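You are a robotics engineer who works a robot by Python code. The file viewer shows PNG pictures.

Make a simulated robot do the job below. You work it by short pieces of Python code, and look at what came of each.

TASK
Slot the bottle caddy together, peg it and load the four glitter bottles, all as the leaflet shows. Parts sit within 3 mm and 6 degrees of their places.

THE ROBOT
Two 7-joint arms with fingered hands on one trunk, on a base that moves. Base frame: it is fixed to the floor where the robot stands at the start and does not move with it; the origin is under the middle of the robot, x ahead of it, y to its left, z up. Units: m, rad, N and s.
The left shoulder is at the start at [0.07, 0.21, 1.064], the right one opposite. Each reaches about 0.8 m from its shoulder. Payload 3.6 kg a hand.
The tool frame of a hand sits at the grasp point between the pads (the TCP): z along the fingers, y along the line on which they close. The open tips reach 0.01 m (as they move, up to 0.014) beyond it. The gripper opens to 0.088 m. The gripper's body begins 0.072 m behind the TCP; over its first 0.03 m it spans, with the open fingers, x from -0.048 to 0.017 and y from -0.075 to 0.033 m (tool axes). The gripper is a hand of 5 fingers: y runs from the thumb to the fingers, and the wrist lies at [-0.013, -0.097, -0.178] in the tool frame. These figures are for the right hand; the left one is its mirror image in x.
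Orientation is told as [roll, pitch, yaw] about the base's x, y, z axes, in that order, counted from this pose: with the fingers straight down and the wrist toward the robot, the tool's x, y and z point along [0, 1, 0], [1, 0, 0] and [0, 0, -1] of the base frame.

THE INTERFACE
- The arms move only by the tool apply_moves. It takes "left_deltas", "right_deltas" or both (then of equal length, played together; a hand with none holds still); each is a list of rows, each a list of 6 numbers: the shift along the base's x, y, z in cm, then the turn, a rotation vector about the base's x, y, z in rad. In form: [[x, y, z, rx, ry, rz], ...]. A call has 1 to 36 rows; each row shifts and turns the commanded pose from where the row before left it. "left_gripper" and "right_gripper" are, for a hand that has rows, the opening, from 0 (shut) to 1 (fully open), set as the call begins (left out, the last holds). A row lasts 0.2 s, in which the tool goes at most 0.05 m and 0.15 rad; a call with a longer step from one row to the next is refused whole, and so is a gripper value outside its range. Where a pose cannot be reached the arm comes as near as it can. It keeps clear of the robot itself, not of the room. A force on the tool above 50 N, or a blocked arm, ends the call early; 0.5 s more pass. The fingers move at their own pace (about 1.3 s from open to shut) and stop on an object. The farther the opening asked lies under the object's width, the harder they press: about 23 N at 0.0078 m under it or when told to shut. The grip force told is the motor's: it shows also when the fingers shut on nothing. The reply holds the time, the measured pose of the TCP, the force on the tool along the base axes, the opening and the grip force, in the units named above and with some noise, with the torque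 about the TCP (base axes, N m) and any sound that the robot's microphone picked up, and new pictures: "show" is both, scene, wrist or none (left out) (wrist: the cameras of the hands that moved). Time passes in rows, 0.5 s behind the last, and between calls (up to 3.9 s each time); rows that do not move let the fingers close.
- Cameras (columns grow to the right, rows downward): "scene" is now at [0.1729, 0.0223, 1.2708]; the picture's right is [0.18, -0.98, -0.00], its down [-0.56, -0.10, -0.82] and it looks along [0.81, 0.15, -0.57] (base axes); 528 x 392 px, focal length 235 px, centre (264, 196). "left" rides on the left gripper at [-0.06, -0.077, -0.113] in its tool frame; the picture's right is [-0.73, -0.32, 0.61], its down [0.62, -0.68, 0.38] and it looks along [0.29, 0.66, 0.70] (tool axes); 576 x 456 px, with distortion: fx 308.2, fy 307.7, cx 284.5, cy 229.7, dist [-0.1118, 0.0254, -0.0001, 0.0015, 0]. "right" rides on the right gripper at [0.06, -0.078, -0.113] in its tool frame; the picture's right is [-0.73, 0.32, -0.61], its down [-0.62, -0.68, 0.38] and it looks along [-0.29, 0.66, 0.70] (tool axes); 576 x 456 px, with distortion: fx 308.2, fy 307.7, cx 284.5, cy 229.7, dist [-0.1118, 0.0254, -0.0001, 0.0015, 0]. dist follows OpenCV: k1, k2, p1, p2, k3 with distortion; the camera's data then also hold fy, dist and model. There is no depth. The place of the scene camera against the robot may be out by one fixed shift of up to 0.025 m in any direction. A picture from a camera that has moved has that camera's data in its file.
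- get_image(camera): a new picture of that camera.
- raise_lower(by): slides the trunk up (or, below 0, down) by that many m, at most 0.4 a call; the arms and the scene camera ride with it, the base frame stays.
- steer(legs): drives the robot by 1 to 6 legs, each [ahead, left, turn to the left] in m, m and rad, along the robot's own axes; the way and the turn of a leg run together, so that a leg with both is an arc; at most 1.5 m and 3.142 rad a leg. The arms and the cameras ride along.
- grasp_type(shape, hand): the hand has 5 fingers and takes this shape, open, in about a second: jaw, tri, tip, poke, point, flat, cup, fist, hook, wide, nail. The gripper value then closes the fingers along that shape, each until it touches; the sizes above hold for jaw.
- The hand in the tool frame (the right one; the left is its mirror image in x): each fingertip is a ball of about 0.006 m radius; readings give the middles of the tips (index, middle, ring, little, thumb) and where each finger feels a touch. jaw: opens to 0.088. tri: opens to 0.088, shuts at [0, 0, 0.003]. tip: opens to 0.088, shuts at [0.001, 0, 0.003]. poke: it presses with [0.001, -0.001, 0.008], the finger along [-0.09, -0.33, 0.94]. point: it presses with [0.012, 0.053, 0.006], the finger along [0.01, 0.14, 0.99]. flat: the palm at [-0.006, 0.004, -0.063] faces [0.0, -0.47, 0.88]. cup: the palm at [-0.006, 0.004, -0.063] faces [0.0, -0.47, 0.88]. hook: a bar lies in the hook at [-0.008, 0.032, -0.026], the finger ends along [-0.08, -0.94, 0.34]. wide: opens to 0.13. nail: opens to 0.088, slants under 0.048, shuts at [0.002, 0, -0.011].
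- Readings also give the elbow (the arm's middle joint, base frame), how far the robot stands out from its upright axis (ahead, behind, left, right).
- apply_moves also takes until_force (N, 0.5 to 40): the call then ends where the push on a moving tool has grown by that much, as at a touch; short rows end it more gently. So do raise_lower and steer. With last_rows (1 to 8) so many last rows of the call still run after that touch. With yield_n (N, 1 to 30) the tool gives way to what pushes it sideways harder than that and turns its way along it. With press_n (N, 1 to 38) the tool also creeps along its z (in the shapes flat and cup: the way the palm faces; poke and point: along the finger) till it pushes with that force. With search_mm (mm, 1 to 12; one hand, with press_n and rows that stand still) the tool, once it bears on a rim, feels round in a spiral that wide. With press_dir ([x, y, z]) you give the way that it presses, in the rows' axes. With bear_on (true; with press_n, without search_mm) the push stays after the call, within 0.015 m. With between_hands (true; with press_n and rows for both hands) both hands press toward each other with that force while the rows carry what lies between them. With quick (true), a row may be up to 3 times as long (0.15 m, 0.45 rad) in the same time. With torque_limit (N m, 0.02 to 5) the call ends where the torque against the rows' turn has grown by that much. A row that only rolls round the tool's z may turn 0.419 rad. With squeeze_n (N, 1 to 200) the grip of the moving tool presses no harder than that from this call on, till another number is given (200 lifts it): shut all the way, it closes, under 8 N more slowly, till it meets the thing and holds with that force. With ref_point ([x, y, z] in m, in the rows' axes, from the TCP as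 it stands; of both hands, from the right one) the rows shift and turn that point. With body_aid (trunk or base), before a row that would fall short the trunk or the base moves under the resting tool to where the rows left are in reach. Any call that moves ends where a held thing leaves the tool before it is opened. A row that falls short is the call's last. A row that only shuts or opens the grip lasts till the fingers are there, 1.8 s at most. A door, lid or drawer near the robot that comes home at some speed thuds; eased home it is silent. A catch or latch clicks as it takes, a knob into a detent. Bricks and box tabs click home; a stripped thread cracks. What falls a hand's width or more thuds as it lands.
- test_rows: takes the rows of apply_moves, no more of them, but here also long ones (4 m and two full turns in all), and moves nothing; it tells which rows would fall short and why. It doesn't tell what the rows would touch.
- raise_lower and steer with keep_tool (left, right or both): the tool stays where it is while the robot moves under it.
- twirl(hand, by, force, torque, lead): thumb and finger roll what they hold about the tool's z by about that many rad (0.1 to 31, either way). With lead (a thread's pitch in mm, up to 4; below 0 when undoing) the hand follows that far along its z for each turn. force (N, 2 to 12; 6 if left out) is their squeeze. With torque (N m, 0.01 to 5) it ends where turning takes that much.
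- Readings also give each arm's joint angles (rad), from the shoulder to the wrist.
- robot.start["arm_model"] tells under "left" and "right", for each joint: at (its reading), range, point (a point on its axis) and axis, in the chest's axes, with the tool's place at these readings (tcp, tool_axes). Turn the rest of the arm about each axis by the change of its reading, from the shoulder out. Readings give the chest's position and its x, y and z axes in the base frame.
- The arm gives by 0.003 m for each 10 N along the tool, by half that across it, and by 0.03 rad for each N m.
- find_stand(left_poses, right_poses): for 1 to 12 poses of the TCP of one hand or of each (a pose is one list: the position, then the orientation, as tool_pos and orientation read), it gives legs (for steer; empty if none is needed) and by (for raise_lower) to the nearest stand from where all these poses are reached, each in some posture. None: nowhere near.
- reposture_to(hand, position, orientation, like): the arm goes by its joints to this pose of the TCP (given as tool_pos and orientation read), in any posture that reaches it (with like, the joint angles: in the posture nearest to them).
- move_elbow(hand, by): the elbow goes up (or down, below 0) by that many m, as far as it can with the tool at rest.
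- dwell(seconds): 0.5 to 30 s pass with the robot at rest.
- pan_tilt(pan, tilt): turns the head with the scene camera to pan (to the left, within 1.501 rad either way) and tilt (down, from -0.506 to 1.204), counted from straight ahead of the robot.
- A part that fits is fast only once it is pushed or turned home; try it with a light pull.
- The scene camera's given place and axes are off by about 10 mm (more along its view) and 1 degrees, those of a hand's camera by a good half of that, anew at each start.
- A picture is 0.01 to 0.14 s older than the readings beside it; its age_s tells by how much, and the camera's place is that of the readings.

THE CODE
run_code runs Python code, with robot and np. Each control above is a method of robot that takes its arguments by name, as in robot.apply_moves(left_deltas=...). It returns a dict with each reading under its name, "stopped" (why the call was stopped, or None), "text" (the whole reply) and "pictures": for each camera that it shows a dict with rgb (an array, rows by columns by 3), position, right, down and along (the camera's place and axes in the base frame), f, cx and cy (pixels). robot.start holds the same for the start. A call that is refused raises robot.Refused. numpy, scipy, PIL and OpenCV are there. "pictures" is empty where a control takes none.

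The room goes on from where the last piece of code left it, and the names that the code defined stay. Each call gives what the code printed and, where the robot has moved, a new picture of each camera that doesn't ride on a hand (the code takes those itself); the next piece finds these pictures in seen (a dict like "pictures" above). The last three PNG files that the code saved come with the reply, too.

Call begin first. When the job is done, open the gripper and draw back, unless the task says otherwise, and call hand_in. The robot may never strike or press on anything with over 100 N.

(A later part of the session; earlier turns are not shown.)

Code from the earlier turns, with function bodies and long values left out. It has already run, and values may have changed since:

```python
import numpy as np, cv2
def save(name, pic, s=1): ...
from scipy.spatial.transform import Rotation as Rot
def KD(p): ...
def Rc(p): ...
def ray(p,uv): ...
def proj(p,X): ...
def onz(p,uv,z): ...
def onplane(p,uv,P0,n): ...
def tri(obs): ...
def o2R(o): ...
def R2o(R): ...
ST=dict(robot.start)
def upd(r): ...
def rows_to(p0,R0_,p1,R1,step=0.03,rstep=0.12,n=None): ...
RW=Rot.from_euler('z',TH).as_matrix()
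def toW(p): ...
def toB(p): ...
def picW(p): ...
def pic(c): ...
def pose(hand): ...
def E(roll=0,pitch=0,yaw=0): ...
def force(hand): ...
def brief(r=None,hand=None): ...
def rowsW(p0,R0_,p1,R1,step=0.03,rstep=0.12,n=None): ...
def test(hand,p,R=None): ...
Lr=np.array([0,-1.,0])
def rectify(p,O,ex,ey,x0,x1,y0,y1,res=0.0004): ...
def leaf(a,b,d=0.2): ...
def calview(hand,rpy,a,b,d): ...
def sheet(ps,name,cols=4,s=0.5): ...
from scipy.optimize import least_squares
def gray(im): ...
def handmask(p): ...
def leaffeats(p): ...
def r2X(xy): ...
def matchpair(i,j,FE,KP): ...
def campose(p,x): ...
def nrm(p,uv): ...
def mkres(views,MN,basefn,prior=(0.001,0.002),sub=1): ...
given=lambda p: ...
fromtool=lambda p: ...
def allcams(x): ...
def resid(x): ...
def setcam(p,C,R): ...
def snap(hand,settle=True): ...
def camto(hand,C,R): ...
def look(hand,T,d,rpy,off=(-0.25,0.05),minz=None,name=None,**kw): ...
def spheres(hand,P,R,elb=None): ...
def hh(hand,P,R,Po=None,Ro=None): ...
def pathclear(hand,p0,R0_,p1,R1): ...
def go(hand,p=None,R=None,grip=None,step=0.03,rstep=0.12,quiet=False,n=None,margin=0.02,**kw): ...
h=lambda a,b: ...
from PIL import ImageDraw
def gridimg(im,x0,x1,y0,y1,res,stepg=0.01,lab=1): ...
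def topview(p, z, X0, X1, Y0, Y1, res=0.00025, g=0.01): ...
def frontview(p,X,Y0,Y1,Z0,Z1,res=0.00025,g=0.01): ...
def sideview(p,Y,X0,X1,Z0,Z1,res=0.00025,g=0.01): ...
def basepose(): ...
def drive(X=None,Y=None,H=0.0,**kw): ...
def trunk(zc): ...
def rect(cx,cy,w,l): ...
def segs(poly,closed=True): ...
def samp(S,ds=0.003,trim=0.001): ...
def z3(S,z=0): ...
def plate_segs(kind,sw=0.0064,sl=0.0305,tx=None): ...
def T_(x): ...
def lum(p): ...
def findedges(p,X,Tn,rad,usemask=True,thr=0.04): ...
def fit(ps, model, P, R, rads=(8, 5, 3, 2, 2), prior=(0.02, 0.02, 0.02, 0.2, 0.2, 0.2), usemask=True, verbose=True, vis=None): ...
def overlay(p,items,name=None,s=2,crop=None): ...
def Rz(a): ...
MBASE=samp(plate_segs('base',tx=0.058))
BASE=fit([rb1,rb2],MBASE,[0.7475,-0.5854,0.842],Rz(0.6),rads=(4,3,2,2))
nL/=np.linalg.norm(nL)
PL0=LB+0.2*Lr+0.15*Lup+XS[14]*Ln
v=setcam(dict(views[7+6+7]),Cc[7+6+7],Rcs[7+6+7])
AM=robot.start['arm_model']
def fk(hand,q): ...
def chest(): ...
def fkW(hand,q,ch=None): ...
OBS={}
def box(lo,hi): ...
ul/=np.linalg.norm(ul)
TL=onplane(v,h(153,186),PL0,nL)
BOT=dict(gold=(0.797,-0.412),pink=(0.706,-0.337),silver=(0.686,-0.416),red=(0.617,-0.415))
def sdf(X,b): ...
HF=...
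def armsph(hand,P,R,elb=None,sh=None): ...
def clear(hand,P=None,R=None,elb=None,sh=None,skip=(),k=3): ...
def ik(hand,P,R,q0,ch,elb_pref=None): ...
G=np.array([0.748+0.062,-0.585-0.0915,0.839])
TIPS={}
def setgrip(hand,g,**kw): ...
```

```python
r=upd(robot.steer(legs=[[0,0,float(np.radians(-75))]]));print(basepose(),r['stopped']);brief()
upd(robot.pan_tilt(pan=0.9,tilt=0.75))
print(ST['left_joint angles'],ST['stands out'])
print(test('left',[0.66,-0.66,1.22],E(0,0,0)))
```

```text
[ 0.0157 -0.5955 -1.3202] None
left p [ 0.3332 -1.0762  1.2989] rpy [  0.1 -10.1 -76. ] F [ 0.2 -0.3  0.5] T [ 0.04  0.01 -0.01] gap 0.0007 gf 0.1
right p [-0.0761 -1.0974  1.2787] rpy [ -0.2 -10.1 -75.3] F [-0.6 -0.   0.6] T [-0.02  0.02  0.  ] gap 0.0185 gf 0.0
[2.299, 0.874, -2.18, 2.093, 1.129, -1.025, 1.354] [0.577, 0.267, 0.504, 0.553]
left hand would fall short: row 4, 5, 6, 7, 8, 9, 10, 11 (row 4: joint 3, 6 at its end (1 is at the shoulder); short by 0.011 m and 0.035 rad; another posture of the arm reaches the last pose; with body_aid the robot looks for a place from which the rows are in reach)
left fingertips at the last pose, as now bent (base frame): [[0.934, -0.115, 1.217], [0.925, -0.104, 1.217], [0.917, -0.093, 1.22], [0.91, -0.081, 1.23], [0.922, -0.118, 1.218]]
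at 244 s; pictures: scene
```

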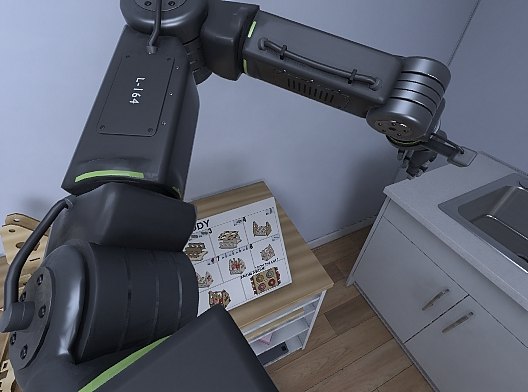

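```python
def pathrows(hand,wps,step=0.03,rstep=0.12):
    p0,R0_=pose(hand);rows=[]
    for p,R in wps:
        R=R0_ if R is None else R
        rows+=rowsW(p0,R0_,p,R,step,rstep);p0,R0_=np.array(p,float),R
    return rows
def testp(hand,wps):
    rows=pathrows(hand,wps,0.07,0.2); t=robot.test_rows(**{hand+'_deltas':rows[:36]})['text']
    return len(rows),t.split('\n')[0]
drive(0.065,-0.60,H=basepose()[2]);print(ST['stands out'])
wps=[([0.60,-1.0,1.24],E(0,-5,-55)),([0.76,-0.85,1.2],E(0,0,-25)),([0.80,-0.68,1.15],E(0,0,0)),([0.81,-0.68,0.84],E(0,0,0))]
print(testp('left',wps))
ch=chest();print(ch[0])
for P in([0.80,-0.68,1.15],[0.81,-0.68,0.95],[0.81,-0.68,0.84]):
    q,e=ik('left',np.array(P),E(0,0,0),np.array([0.9,1.1,-2.2,0.8,0.6,-0.3,2.2]),ch);p,r,pts,_=fkW('left',q,ch)
    print(P,'err %.2f'%e,q.round(2),pts[3].round(2),clear('left',p,r,pts[3],pts[1],skip=('table',),k=1))
```

```text
base [ 0.0667 -0.603  -1.3202] None
[0.576, 0.267, 0.502, 0.556]
(16, 'every row is in reach')
[ 0.0656 -0.6073  1.38  ]
[0.8, -0.68, 1.15] err 0.00 [ 0.93  2.05 -1.42  1.77  1.05 -0.87  1.43] [ 0.54 -0.46  1.45] [(0.119, 'wall', 'palm')]
[0.81, -0.68, 0.95] err 0.00 [ 1.03  1.61 -2.03  1.38  0.63 -0.52  2.02] [ 0.59 -0.55  1.36] [(0.09, 'leaflet', 'wrist')]
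[0.81, -0.68, 0.84] err 0.00 [ 0.7   1.21 -2.07  0.92  0.45 -0.3   2.51] [ 0.57 -0.62  1.27] [(0.038, 'leaflet', 'fore')]
at 246 s; pictures: scene
```

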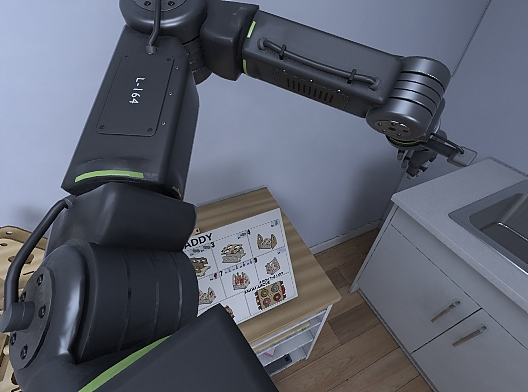

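```python
for p,R in wps[:3]: go('left',p,R,quiet=True); print(clear('left'))
go('left',[0.81,-0.68,1.02],E(0,0,0),grip=0.58,quiet=True); print(clear('left'),ST['left_joint angles'],ST['chest position'])
upd(robot.pan_tilt(pan=1.3,tilt=0.75))
go('left',[0.81,-0.68,0.94],E(0,0,0)); print(clear('left'),ST['left_joint angles'],ST['chest position'])
p=snap('left');save('a.png',p,2)
```

```text
[(0.191, 'leaflet', 'palm'), (0.3, 'wall', 'fore'), (0.337, 'leafstand', 'palm')]
[(0.151, 'wall', 'palm'), (0.206, 'leaflet', 'fore'), (0.295, 'redn', 'fore')]
[(0.12, 'wall', 'palm'), (0.204, 'leaflet', 'fore'), (0.275, 'goldn', 'palm')]
[(0.109, 'wall', 'palm'), (0.128, 'leaflet', 'wrist'), (0.205, 'leafstand', 'cam')] [1.74, 1.922, -2.239, 1.585, 0.735, -0.852, 1.482] [0.4267, -0.4351, 1.3765]
left p [ 0.8115 -0.682   0.9388] rpy [ 0.1  0.6 -0.2] F [-0.2 -0.4 -0.3] T [-0.02  0.    0.02] gap 0.0504 gf 0.1
[(0.089, 'leaflet', 'fore'), (0.107, 'wall', 'palm'), (0.138, 'table', 'palm')] [1.536, 1.574, -2.58, 1.347, 0.606, -0.496, 2.073] [0.4266, -0.4354, 1.3835]
at 258 s; pictures: scene, a.png
```

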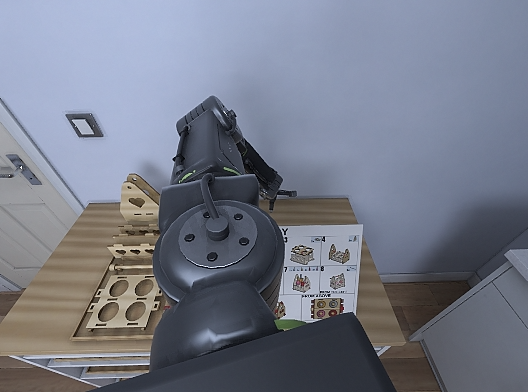

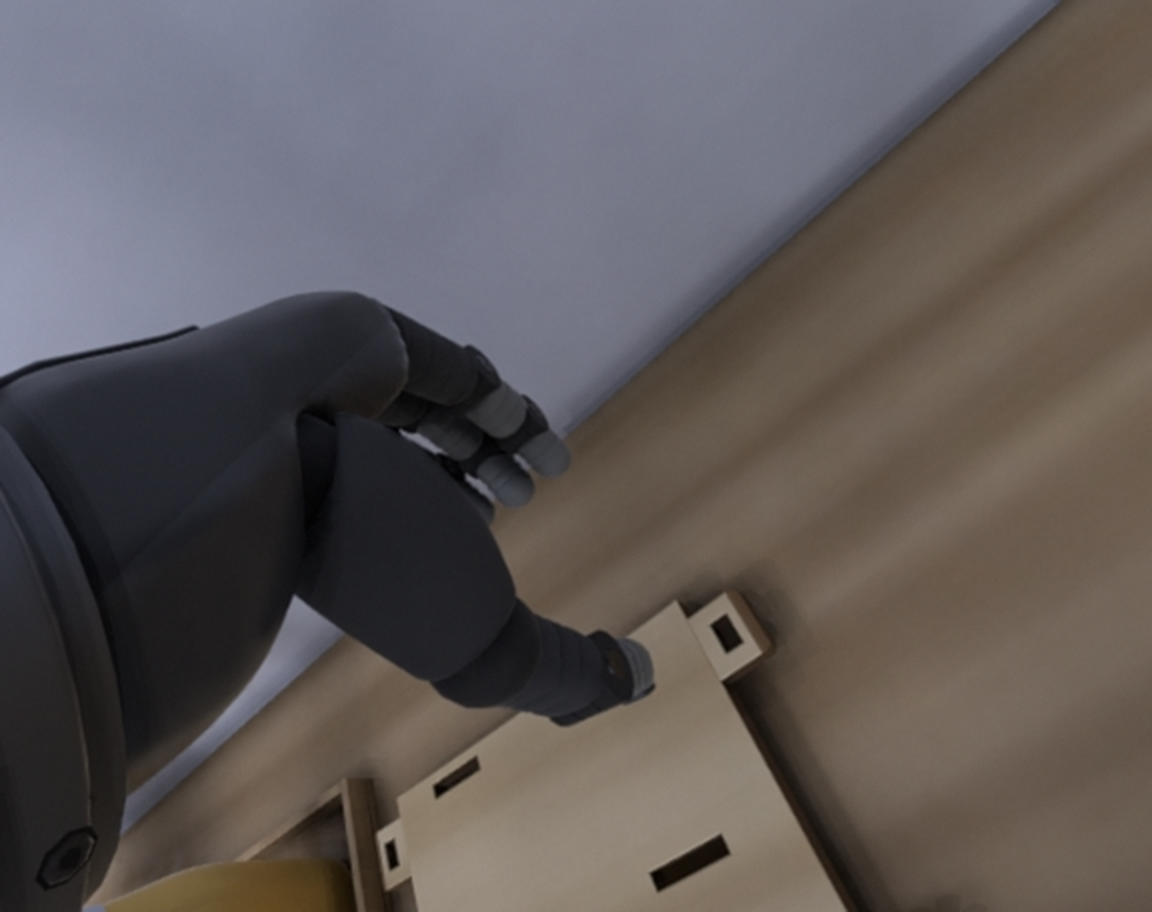

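```python
Pb,Rb=fit([p],MBASE,*BASE,rads=(5,3,2,2),prior=(0.002,0.002,0.001,0.005,0.005,0.01))
def tipsW(hand,P=None,R=None):
    if P is None:P,R=pose(hand)
    return P+np.array(ST[hand+'_fingertips'])@R.T
Pb,Rb=np.array([0.7481,-0.5847,0.8417]),Rz(0.58)
Rg=Rb@E(-7,0,5)
Pg=Pb+Rb@np.array([0.061,-0.0905,-0.003])+[0,0,0.003]
print(((tipsW('left',Pg,Rg)-Pb)@Rb*1000).round(1))
go('left',Pg+[0,0,0.045],Rg,step=0.015); print(clear('left'))
go('left',Pg+[0,0,0.018],Rg,step=0.01); print(clear('left'),ST['left_joint angles'])
p=snap('left');Pb2,Rb2=fit([p],MBASE,Pb,Rb,rads=(6,4,2,2),prior=(0.002,0.002,0.001,0.005,0.005,0.01))
print(((tipsW('left',p['tP'],p['tR'])-Pb2)@Rb2*1000).round(1))
def drawtips(im,p,s=2,crop=(0,0),r=0.006):
    d=ImageDraw.Draw(im)
    for t in p['tP']+p['tips']@p['tR'].T:
        u=(proj(p,t)-np.array(crop[:2])+0.5)*s-0.5;rr=r/np.linalg.norm(t-p['position'])*308*s
        d.ellipse([u[0]-rr,u[1]-rr,u[0]+rr,u[1]+rr],outline=(255,0,0))
    return im
drawtips(overlay(p,[(MBASE,Pb2,Rb2)]),p).save('a.png')
```

```text
fit [ 748.  -585.6  842.5] rpy [-0.05  0.1   0.49] n 146 inl 146 med 0.06
[[ 92.3 -93.   -2.2]
 [ 91.1 -79.2  -3.8]
 [ 90.4 -65.2  -2.4]
 [ 90.8 -50.6   5.9]
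 [ 29.3 -93.6  -2.5]]
left p [ 0.8064 -0.673   0.8865] rpy [-7.2 -0.6  5.7] F [-0.7 -0.3  0.1] T [-0.02 -0.02 -0.02] gap 0.0504 gf 0.1
[(0.059, 'leaflet', 'fore'), (0.083, 'table', 'palm'), (0.102, 'leafstand', 'wrist')]
left p [ 0.8129 -0.6734  0.8603] rpy [-7.1  0.1  5.7] F [-0.4 -0.5  0. ] T [ 0.02 -0.02  0.  ] gap 0.0504 gf 0.0
[(0.053, 'leaflet', 'fore'), (0.057, 'table', 'palm'), (0.092, 'leafstand', 'wrist')] [0.908, 1.316, -2.311, 1.086, 0.18, -0.325, 2.953]
fit [ 748.7 -585.   842. ] rpy [ 0.02 -0.01  0.56] n 134 inl 132 med 0.09
[[ 94.5 -92.   15.6]
 [ 93.2 -78.2  14. ]
 [ 92.5 -64.2  15.4]
 [ 92.9 -49.6  23.7]
 [ 31.5 -92.7  15.5]]
at 261 s; pictures: scene, a.png
```

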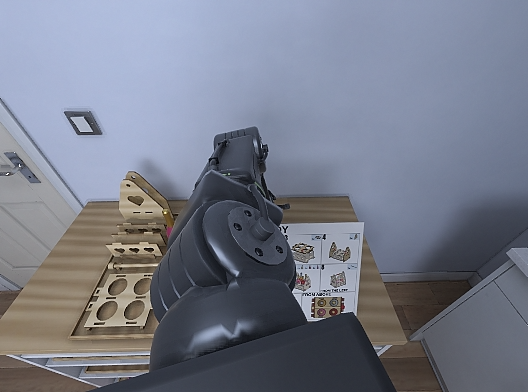

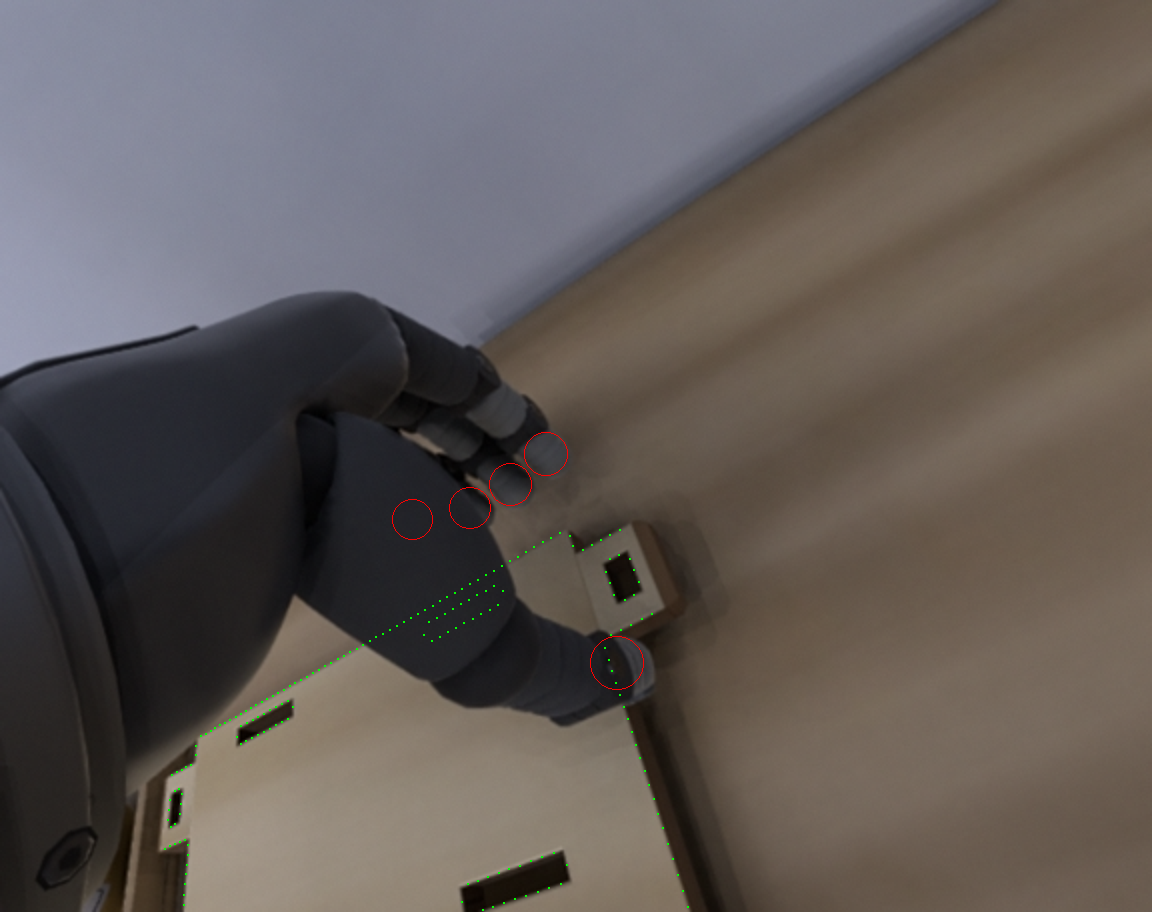

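```python
def rel(hand,d,rv=(0,0,0),n=1,grip=None,hold=0,**kw):
    row=list(map(float,np.r_[toB(d)*100/n,toB(rv)/n]))
    a={hand+'_deltas':[row]*n+[[0.]*6]*hold}
    if grip is not None:a[hand+'_gripper']=float(grip)
    r=upd(robot.apply_moves(**a,**kw))
    if r['stopped']:print('  stop:',r['stopped'][:260])
    return r
def meanF(hand,s=1.0):
    upd(robot.dwell(seconds=s)); return toW(ST[hand+'_mean force'])
rel('left',[-0.002,-0.0015,0],[0,0,-0.02])
r=rel('left',[0,0,-0.0185],n=8,until_force=2.5);brief(r,'left')
p=snap('left');Pb2,Rb2=fit([p],MBASE,Pb,Rb,rads=(6,4,2,2),prior=(0.002,0.002,0.001,0.005,0.005,0.01))
print(((tipsW('left',p['tP'],p['tR'])-Pb2)@Rb2*1000).round(1)); print(clear('left'),ST['left_joint angles'])
drawtips(overlay(p,[(MBASE,Pb2,Rb2)]),p).save('a.png')
F0=meanF('left',2);print(F0)
```

```text
left p [ 0.8101 -0.6748  0.8421] rpy [-7.2  0.3  4.8] F [-0.3 -0.7  0.1] T [ 0.   -0.01 -0.01] gap 0.0504 gf 0.1
fit [ 747.7 -584.7  842.1] rpy [-0.04  0.06  0.67] n 116 inl 92 med 0.18
[[ 92.9 -93.6  -2.6]
 [ 91.9 -79.8  -4.2]
 [ 91.4 -65.8  -2.8]
 [ 92.1 -51.2   5.5]
 [ 29.9 -93.2  -2.7]]
[(0.039, 'table', 'palm'), (0.04, 'leaflet', 'fore'), (0.08, 'leafstand', 'wrist')] [0.648, 1.279, -2.007, 0.997, 0.183, -0.305, 2.869]
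[-0.0756 -0.0805 -0.03  ]
at 266 s; pictures: scene, a.png
```

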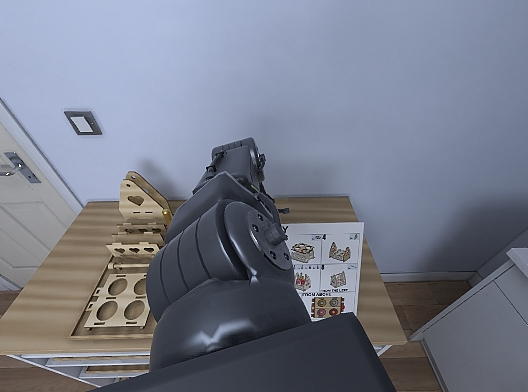

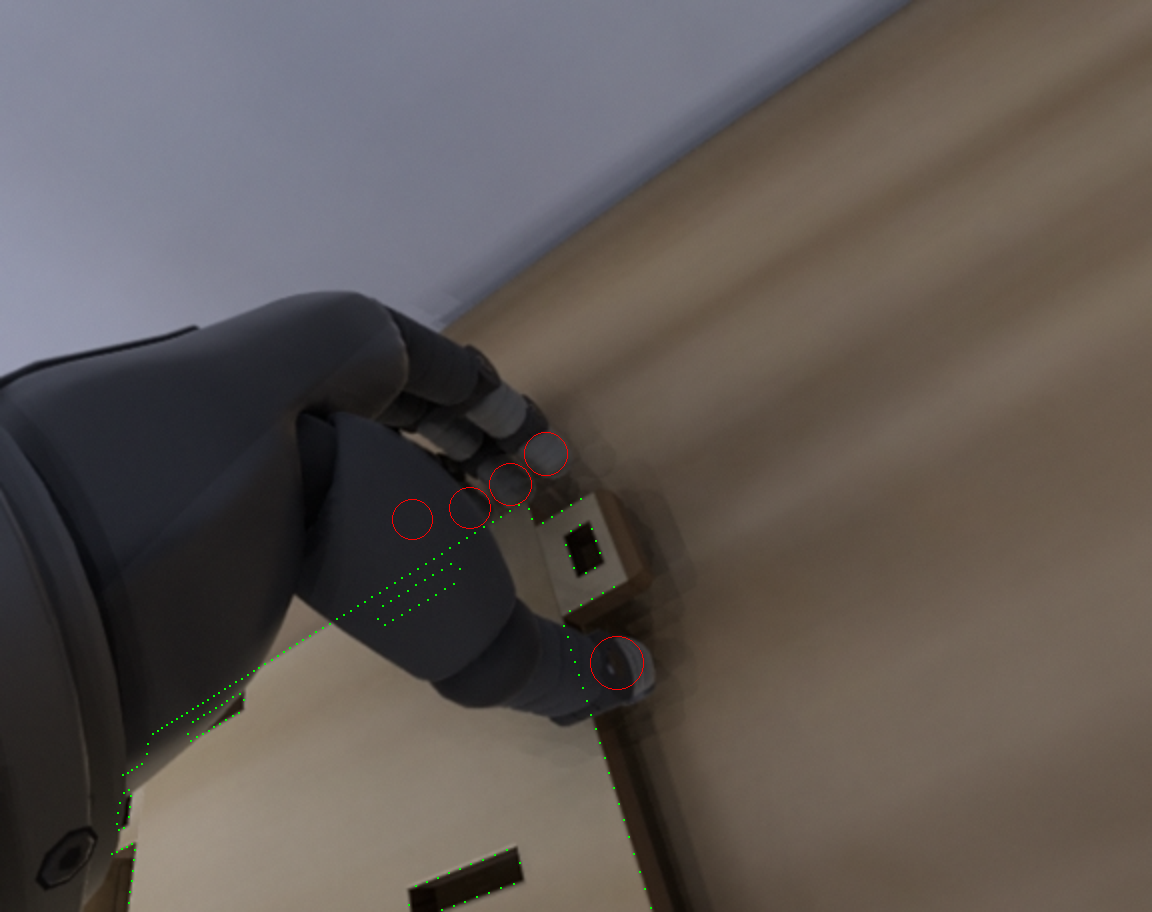

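```python
Pb2,Rb2=fit([p],MBASE,Pb,Rb,rads=(10,6,4,2,2))
rel('left',[0.001,0,-0.0005])
r=setgrip('left',0.0,squeeze_n=6);upd(robot.dwell(seconds=1.0));brief(r,'left')
p=snap('left');Pb2,Rb2=fit([p],MBASE,Pb,Rb,rads=(8,6,4,2,2))
print(((tipsW('left',p['tP'],p['tR'])-Pb2)@Rb2*1000).round(1))
print([ (k,ST[k]) for k in ST if k.startswith('left') and 'joint' not in k])
drawtips(overlay(p,[(MBASE,Pb2,Rb2)]),p).save('a.png')
```

```text
fit [ 747.6 -584.8  842.3] rpy [-0.07  0.22  0.67] n 116 inl 92 med 0.16
left p [ 0.8111 -0.6752  0.8394] rpy [-7.   0.1  4.6] F [ 0.2  0.5 -0.1] T [ 0.04 -0.03 -0.03] gap 0.0256 gf 5.7
left_touch [[-0.004, 0.0068, 0.0041], None, None, [0.0363, 0.0185, -0.0067], None]
fit [ 746.3 -585.   841. ] rpy [0.02 0.1  0.18] n 103 inl 79 med 0.12
[[ 75.8 -92.9  -4.8]
 [ 85.  -79.7  -5.6]
 [ 84.3 -65.6  -4.4]
 [ 85.5 -52.2   4.1]
 [ 40.9 -93.   -3.2]]
[('left_tool_pos', [1.0548, -0.0328, 0.8394]), ('left_orientation', [-0.122, 0.002, 0.744]), ('left_force', [0.4, 0.6, -0.3]), ('left_wrist_torque', [0.02, -0.03, -0.03]), ('left_finger_gap', 0.0259), ('left_gripper_force', 6.0), ('left_shape', 'jaw'), ('left_fingertips', [[-0.003, 0.0106, 0.0036], [0.0094, 0.0208, 0.0029], [0.0233, 0.0212, 0.0], [0.0354, 0.0234, -0.0101], [-0.0006, -0.0242, 0.0017]]), ('left_elbow', [0.8255, -0.1153, 1.2718]), ('left_mean force', [0.01, 0.54, -0.02]), ('left_touch', [[-0.0039, 0.0058, 0.0045], [0.0103, 0.0159, 0.0032], [0.023, 0.018, 0.0006], None, [0.0, -0.0197, 0.002]])]
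at 269 s; pictures: scene, a.png
```

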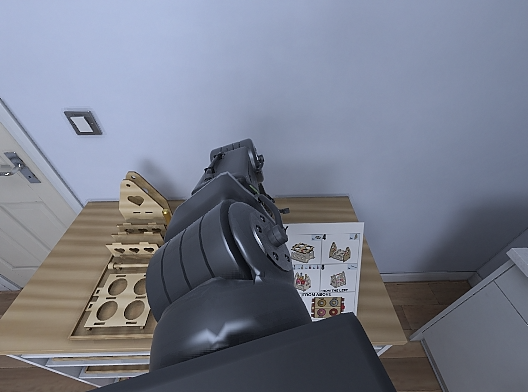

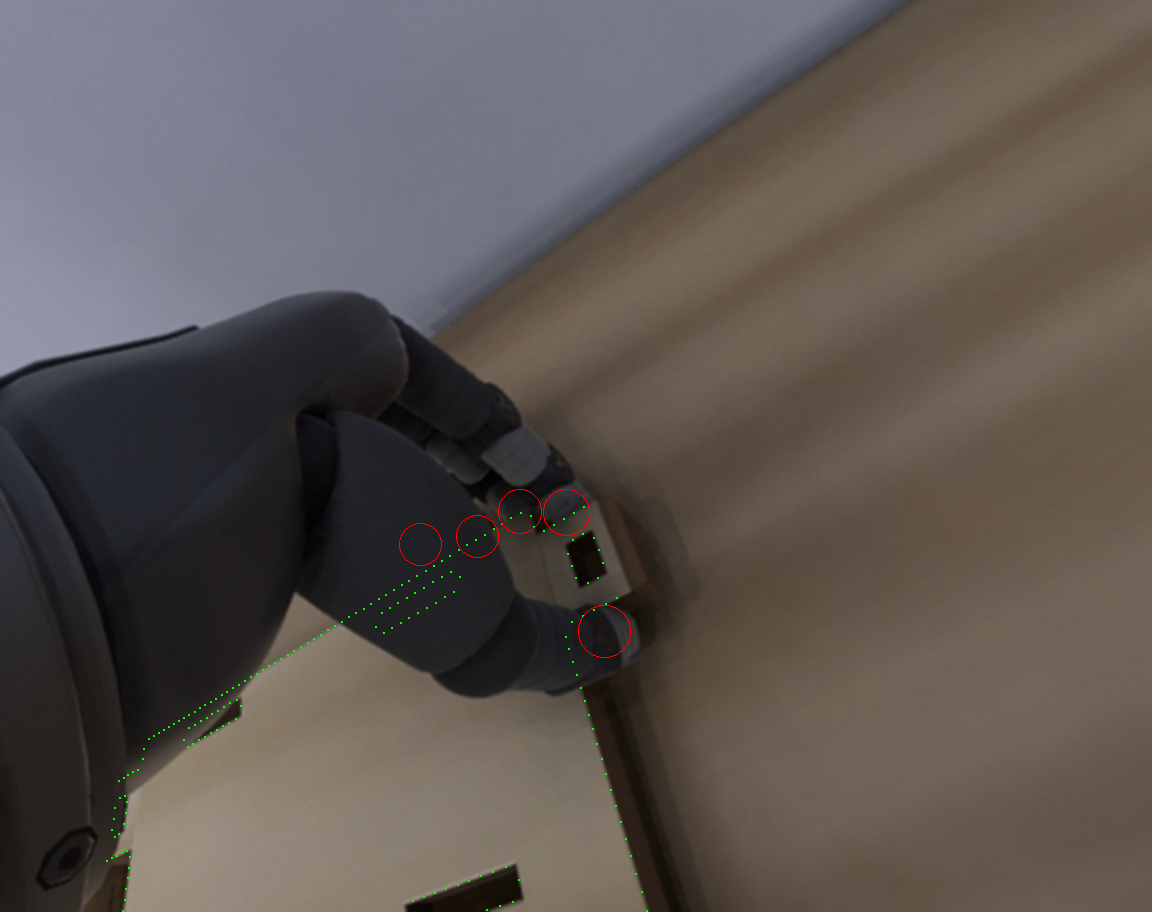

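```python
setgrip('left',0.48)
rel('left',[-0.001,0,0.0017],[-0.025,0,0],hold=2)
setgrip('left',0.0,squeeze_n=6);upd(robot.dwell(seconds=0.7))
p=snap('left');Pb2,Rb2=fit([p],MBASE,Pb2,Rb2,rads=(6,4,2,2),prior=(0.003,0.003,0.003,0.002,0.002,0.02))
print(((tipsW('left',p['tP'],p['tR'])-Pb2)@Rb2*1000).round(1));brief(None,'left')
setgrip('left',0.0,squeeze_n=200);upd(robot.dwell(seconds=0.7));brief(None,'left')
def inhand(p,P,R): return p['tR'].T@(P-p['tP']),p['tR'].T@R
def outhand(p,P,R): return p['tP']+p['tR']@P,p['tR']@R
p=snap('left');Pb2,Rb2=fit([p],MBASE,Pb2,Rb2,rads=(6,4,2,2));IH=inhand(p,Pb2,Rb2)
print(((tipsW('left',p['tP'],p['tR'])-Pb2)@Rb2*1000).round(1),ST['left_touch'])
r=rel('left',[0,0,0.010],n=5,hold=2);print(meanF('left',1.5));brief(r,'left')
p=snap('left');Pb3,Rb3=fit([p],MBASE,*outhand(p,*IH),rads=(14,10,6,4,2,2))
print(((tipsW('left',p['tP'],p['tR'])-Pb3)@Rb3*1000).round(1),ST['left_touch'])
drawtips(overlay(p,[(MBASE,Pb3,Rb3)]),p).save('a.png')
```

```text
fit [ 746.7 -585.7  841.5] rpy [-0.    0.11 -0.16] n 92 inl 66 med 0.15
[[ 75.4 -94.8  -3.4]
 [ 84.9 -79.3  -4.2]
 [ 86.2 -65.5  -3.1]
 [ 83.7 -52.6   5.3]
 [ 40.7 -93.2  -0.6]]
left p [ 0.8116 -0.6757  0.8428] rpy [-8.5  0.5  4.6] F [ 0.1  0.7 -0.4] T [ 0.01  0.   -0.03] gap 0.0255 gf 5.9
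left p [ 0.8118 -0.6759  0.8429] rpy [-8.6  0.5  4.5] F [-0.8  0.1  0.2] T [ 0.03  0.   -0.12] gap 0.0198 gf 23.0
fit [ 746.1 -586.4  841.6] rpy [-0.11  0.12  0.37] n 98 inl 75 med 0.17
[[ 73.8 -95.   -2.4]
 [ 84.4 -80.2  -3.3]
 [ 85.4 -65.9  -3.1]
 [ 82.2 -52.5   5.7]
 [ 42.2 -92.2  -0.8]] [[-0.0042, 0.0069, 0.0045], [0.0096, 0.0175, 0.0035], [0.0239, 0.0182, -0.0004], [0.0358, 0.019, -0.0059], [-0.0003, -0.0192, 0.0028]]
[ 0.1475  0.0751 -1.19  ]
left p [ 0.8108 -0.675   0.8519] rpy [-8.7  0.3  4.6] F [-0.7  0.9 -0.4] T [ 0.02 -0.02 -0.01] gap 0.0177 gf 22.6
left_touch [[-0.0112, 0.0055, 0.0028], [0.0101, 0.0161, 0.0029], [0.0226, 0.0168, -0.0001], [0.0363, 0.0169, -0.0058], [-0.0009, -0.0203, 0.002]]
fit [ 740.8 -590.   846.9] rpy [-0.24 -6.04  3.65] n 83 inl 53 med 0.33
[[ 75.  -94.6  -6. ]
 [ 84.4 -80.4  -7.7]
 [ 85.  -66.9  -6.9]
 [ 77.  -53.6   1.2]
 [ 43.9 -91.1  -0.8]] [[-0.0048, 0.0076, 0.0039], [0.0089, 0.0159, 0.0022], [0.0224, 0.0154, -0.0002], [0.0376, 0.0103, -0.0033], [-0.0008, -0.0186, 0.002]]
at 279 s; pictures: scene, a.png
```

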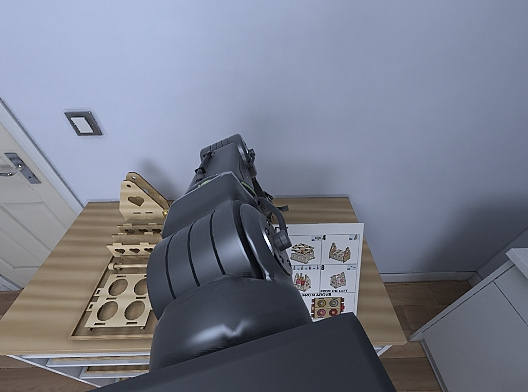

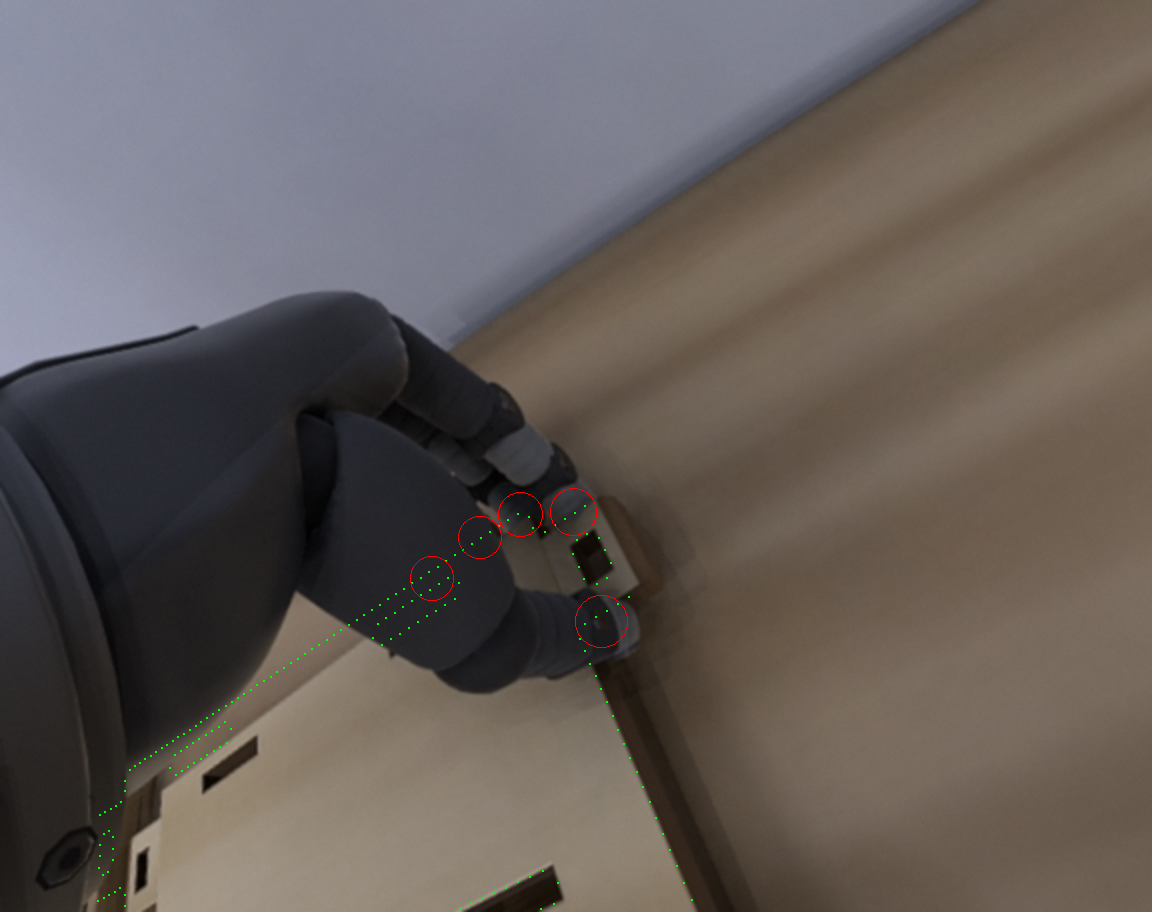

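```python
def pnp(p,M,uv,P,R):
    M=np.array(M,float);uv=np.array([h(*u) for u in uv])
    f=lambda x:(proj(p,P+x[:3]+M@(Rot.from_rotvec(x[3:]).as_matrix()@R).T)-uv).ravel()
    s=least_squares(f,np.zeros(6),x_scale=[.001]*3+[.01]*3);print('pnp res',np.abs(s.fun).max().round(1))
    return P+s.x[:3],Rot.from_rotvec(s.x[3:]).as_matrix()@R
P4,R4=pnp(p,[[0.08,0.085,0],[0.072,0.045,0],[0.058,-0.0955,0],[0.0032,-0.0602,0],[0.058,0.0955,0],[0.045,-0.103,0]],[(162,790),(230,763),(591,557),(552,866),(143,868),(638,585)],Pb2,Rb2)
P4,R4=fit([p],MBASE,P4,R4,rads=(4,3,2,2))
print(((tipsW('left',p['tP'],p['tR'])-P4)@R4*1000).round(1))
print([(P4+R4@np.array([sx*0.07,sy*0.07,0]))[2].round(4) for sx in(-1,1) for sy in(-1,1)])
```

```text
pnp res 0.3
fit [ 738.8 -591.8  846.2] rpy [-3.49  0.    5.53] n 112 inl 112 med 0.05
[[ 74.2 -95.5  -2.9]
 [ 84.2 -81.6  -2.7]
 [ 85.1 -68.2  -1.2]
 [ 76.8 -55.    6.9]
 [ 42.8 -91.   -0.6]]
[np.float64(0.8505), np.float64(0.842), np.float64(0.8505), np.float64(0.8419)]
at 279 s; pictures: none, as the robot has not moved
```

```python
def track(p,model,P,R,starts,**kw):
    best=None
    for dP,dR in starts:
        Pn,Rn=fit([p],model,P+dP,dR@R,verbose=False,**kw)
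        M,Tn=model(Rn.T@(p['position']-Pn)) if callable(model) else model
        X=Pn+M@Rn.T;e,n,ok=findedges(p,X,Tn@Rn.T,2,kw.get('usemask',True));r=np.abs(((proj(p,X)-e)*n).sum(1))
        sc=(ok*np.exp(-(r/0.35)**2)).sum()
        if best is None or sc>best[0]:best=(sc,Pn,Rn,ok.sum())
    sc,Pn,Rn,n=best;print('track',(Pn*1000).round(1),'rpy',Rot.from_matrix(Rn).as_euler('xyz',degrees=True).round(2),'score %.0f/%d'%(sc,n))
    return Pn,Rn
def about(P,C,rv):
    dR=Rot.from_rotvec(np.radians(rv)).as_matrix();return C+dR@(P-C)-P,dR
IH=inhand(p,P4,R4)
r=rel('left',[0,0,0.008],n=4,hold=2);print(meanF('left',1.5));brief(r,'left')
p=snap('left');P5,R5=outhand(p,*IH)
P5,R5=track(p,MBASE,P5,R5,[about(P5,p['tP'],[a,b,c]) for a in(0,-3) for b in(0,-3) for c in(0,3)],rads=(8,5,3,2))
print(((tipsW('left',p['tP'],p['tR'])-P5)@R5*1000).round(1))
print([(P5+R5@np.array([sx*0.07,sy*0.07,0]))[2].round(4) for sx in(-1,1) for sy in(-1,1)])
drawtips(overlay(p,[(MBASE,P5,R5)]),p).save('a.png')
```

```text
[ 0.3002 -0.298  -0.94  ]
left p [ 0.8106 -0.6742  0.8607] rpy [-8.7  0.4  4.6] F [-0.4  0.  -1.9] T [-0.03 -0.01  0.  ] gap 0.0183 gf 23.1
left_touch [[-0.005, 0.0069, 0.0048], [0.0093, 0.0163, 0.0031], [0.0232, 0.0157, 0.0001], None, [-0.0012, -0.0195, 0.0025]]
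track [ 738.7 -590.4  849.4] rpy [-5.82 -0.41  4.93] score 104/114
[[ 74.2 -95.4  -3.3]
 [ 84.1 -81.4  -2.7]
 [ 84.9 -68.1  -0.6]
 [ 74.8 -54.6   8.2]
 [ 42.9 -91.4  -0.7]]
[np.float64(0.856), np.float64(0.8418), np.float64(0.857), np.float64(0.8428)]
at 282 s; pictures: scene, a.png
```

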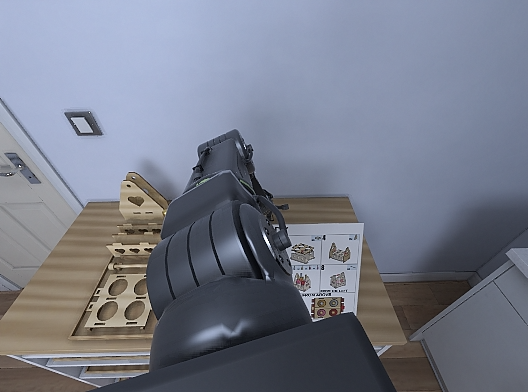

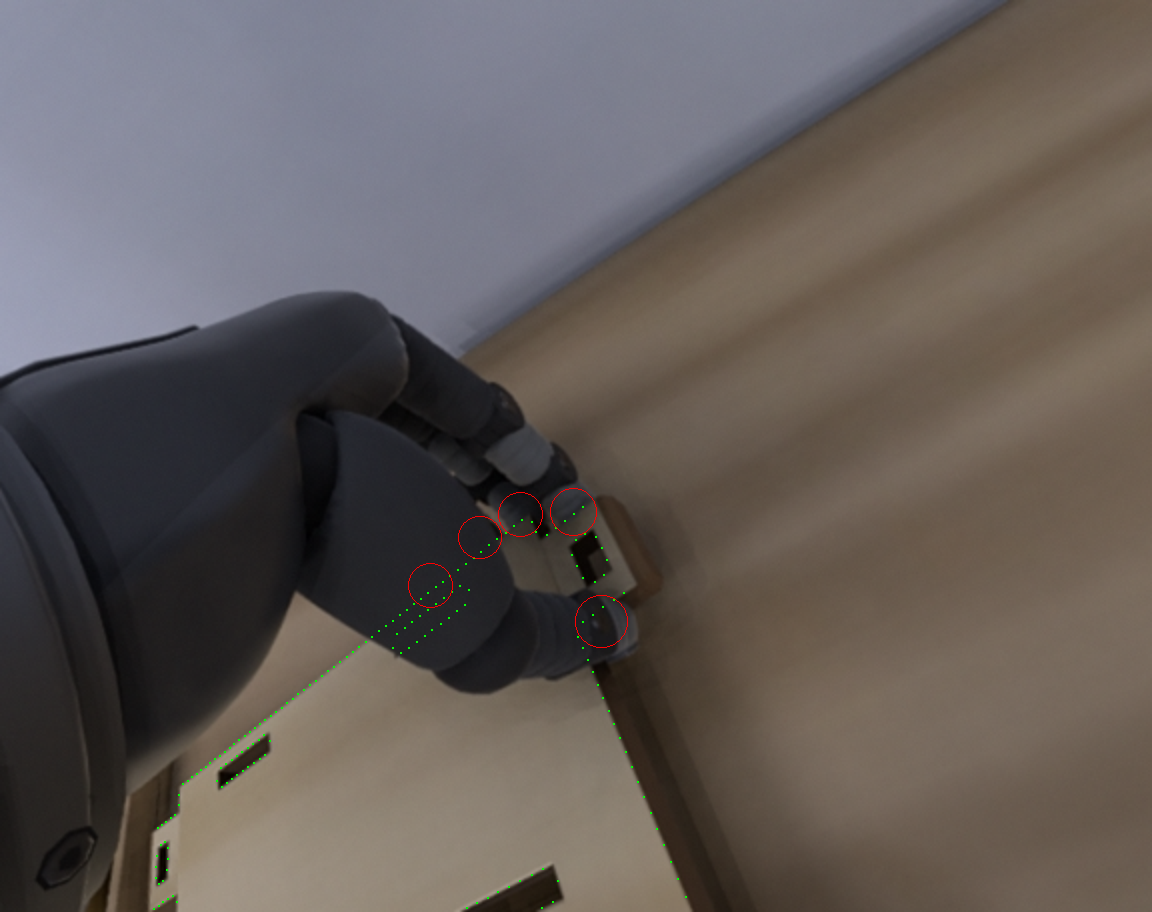

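```python
r=rel('left',[0,0,-0.018],n=8,hold=2);print(meanF('left',1.0));brief(r,'left')
setgrip('left',0.55)
go('left',pose('left')[0]+[0,0,0.05],step=0.012)
p=snap('left');BASE=track(p,MBASE,np.array([0.742,-0.589,0.8418]),Rz(3),[(np.array([a,b,0]),Rz(c)) for a in(-0.004,0.004) for b in(-0.003,0.003) for c in(-2,2)],rads=(8,5,3,2))
print(testp('left',[([0.80,-0.72,0.93],E(0,0,0)),([0.80,-0.74,0.90],E(15,5,10))]))
print(clear('left'),ST['left_joint angles'])
```

```text
[ 0.359   0.1509 -0.32  ]
left p [ 0.8097 -0.6761  0.8417] rpy [-8.6  0.4  4.5] F [ 0.2 -0.5 -0.1] T [ 0.03 -0.05 -0.04] gap 0.0183 gf 23.2
left_touch [[-0.0048, 0.0072, 0.0046], [0.0091, 0.0175, 0.0027], [0.023, 0.0173, 0.0003], None, [0.0008, -0.019, 0.0018]]
left p [ 0.8084 -0.6755  0.892 ] rpy [-8.6  0.4  4.8] F [-0.1 -0.7  0. ] T [0.   0.   0.01] gap 0.0478 gf 0.2
track [ 747.7 -587.2  852.4] rpy [-3.92  3.14 -1.15] score 28/102
(3, 'every row is in reach')
[(0.064, 'leaflet', 'fore'), (0.088, 'table', 'palm'), (0.111, 'leafstand', 'wrist')] [0.478, 1.475, -1.665, 1.229, 0.274, -0.37, 2.623]
at 290 s; pictures: scene
```

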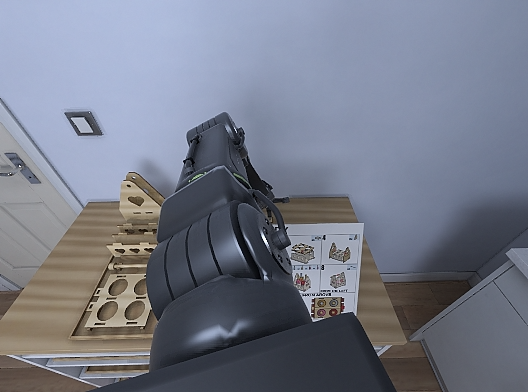

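```python
save('a.png',p,2)
```

```text
at 290 s; pictures: a.png
```

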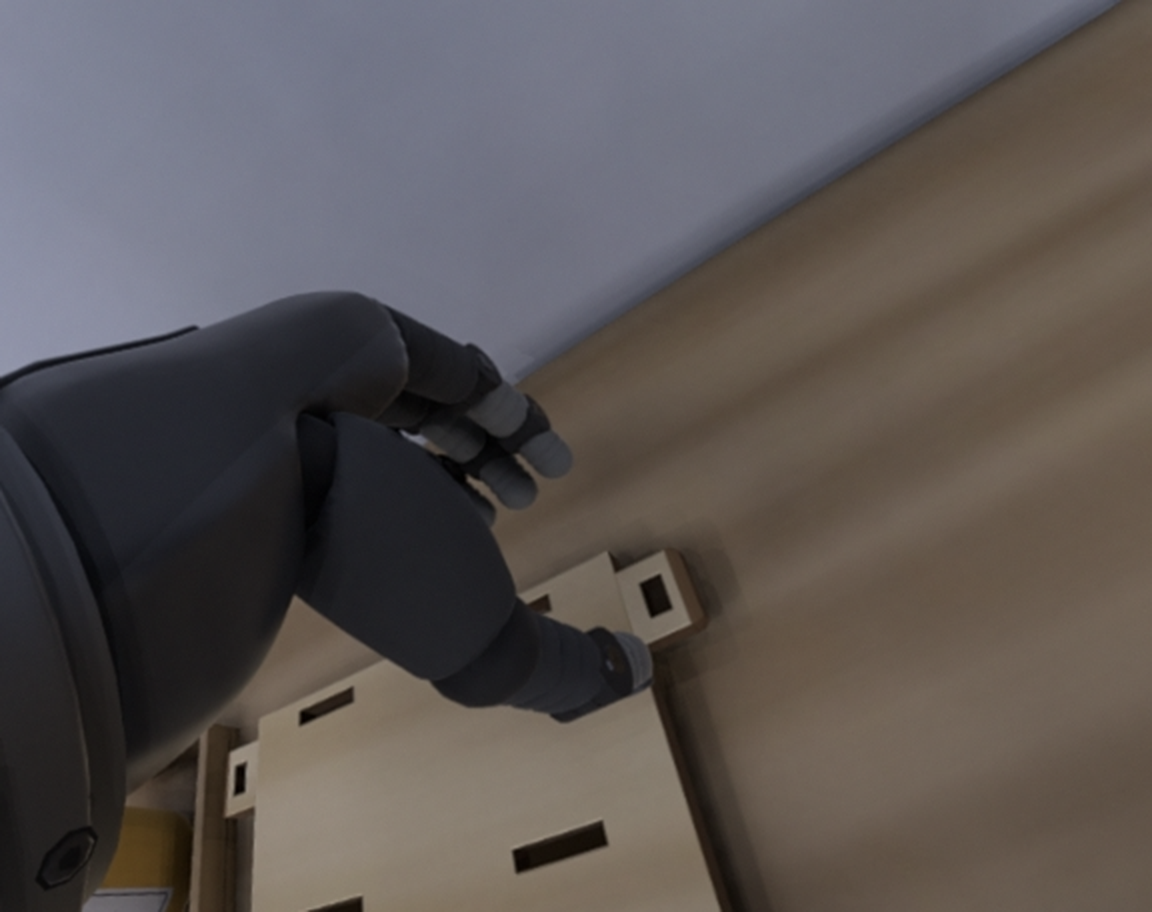

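```python
P4,R4=pnp(p,[[0.08,0.085,0],[0.08,-0.085,0],[0.072,0.045,0],[0.058,-0.0955,0],[0.0,-0.045,0],[0.058,0.0955,0]],[(259,717),(607,552),(327,706),(655,596),(560,847),(241,779)],Pb2,Rb2)
BASE=fit([p],MBASE,P4,R4,rads=(4,3,2,2))
ch=chest();print(ch[0])
for dx in(0,0.03):
  for pit in(0,10):
    P=BASE[0]+[dx,0,0.057]
    q,e=ik('left',P,E(0,pit,5),np.array(ST['left_joint angles']),ch);pp,r,pts,_=fkW('left',q,ch)
    print(dx,pit,'err %.2f'%e,q.round(2),pts[3].round(2),clear('left',pp,r,pts[3],pts[1],skip=('table',),k=2))
```

```text
pnp res 0.5
fit [ 757.1 -581.8  840.7] rpy [-0.01  0.07 -2.55] n 152 inl 152 med 0.08
[ 0.0689 -0.6054  1.3757]
0 0 err 0.00 [ 0.39  1.61 -1.78  1.5   0.09 -0.53  2.81] [ 0.59 -0.54  1.36] [(0.028, 'leaflet', 'fore'), (0.079, 'leafstand', 'cam')]
0 10 err 0.00 [ 0.37  1.62 -1.73  1.4   0.44 -0.27  2.47] [ 0.59 -0.54  1.36] [(0.059, 'leaflet', 'fore'), (0.094, 'gold', 'palm')]
0.03 0 err 0.00 [ 0.39  1.58 -1.76  1.36  0.15 -0.43  2.75] [ 0.59 -0.55  1.35] [(0.053, 'leaflet', 'fore'), (0.095, 'gold', 'palm')]
0.03 10 err 0.00 [ 0.39  1.58 -1.73  1.24  0.77 -0.19  2.13] [ 0.59 -0.55  1.35] [(0.082, 'leaflet', 'fore'), (0.094, 'gold', 'palm')]
at 290 s; pictures: none, as the robot has not moved
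```

```python
go('left',[0.80,-0.675,1.05],E(0,0,0),quiet=True)
go('left',[0.74,-0.675,1.17],E(0,0,0),grip=0.3,quiet=True);print(clear('left'),ST['left_joint angles'])
drive(0.05,-0.06,H=basepose()[2]);brief();print(clear('left'))
print(testp('left',[([0.66,-0.17,1.05],E(0,0,0)),([0.66,-0.17,0.98],E(0,0,0)),([0.697,-0.208,0.95],E(0,0,0)),([0.697,-0.208,0.89],E(0,0,0))]))
```

```text
[(0.178, 'leaflet', 'palm'), (0.179, 'wall', 'palm'), (0.273, 'leafstand', 'palm')] [0.496, 2.283, -1.223, 2.065, 1.026, -0.714, 1.772]
base [ 0.0507 -0.0575 -1.3282] None
left p [ 0.7235 -0.1359  1.1714] rpy [ 0.3 -0.2 -0.8] F [ 0.1 -0.2 -0.5] T [-0.01 -0.01  0.  ] gap 0.0266 gf 0.1
right p [-0.0485 -0.5546  1.2785] rpy [ -0.2 -10.  -75.9] F [ 0.1 -0.2 -0.3] T [0.02 0.01 0.02] gap 0.0185 gf 0.0
[(0.131, 's1t', 'palm'), (0.149, 's2t', 'palm'), (0.179, 's1m', 'palm')]
(7, 'every row is in reach')
at 296 s; pictures: scene
```

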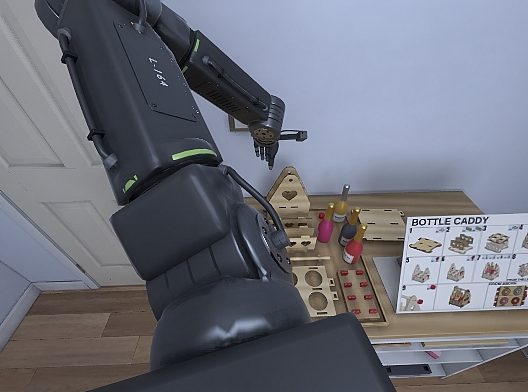

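```python
go('left',[0.66,-0.15,1.10],E(0,0,0),quiet=True)
go('left',[0.67,-0.15,0.96],E(0,0,0));print(clear('left'),ST['left_joint angles'])
l6=snap('left');save('a.png',l6,2)
frontview(l6,0.6535,-0.31,-0.11,0.82,0.925,0.00017).save('b.png')
```

```text
left p [ 0.6687 -0.1467  0.9573] rpy [0.3 0.1 0.2] F [ 0.1 -0.7  0.1] T [ 0.    0.   -0.03] gap 0.0267 gf 0.1
[(0.067, 'w1', 'palm'), (0.069, 'w2', 'palm'), (0.076, 's1m', 'palm')] [0.527, 1.723, -1.59, 1.93, 0.349, -0.892, 2.416]
at 300 s; pictures: scene, a.png, b.png
```

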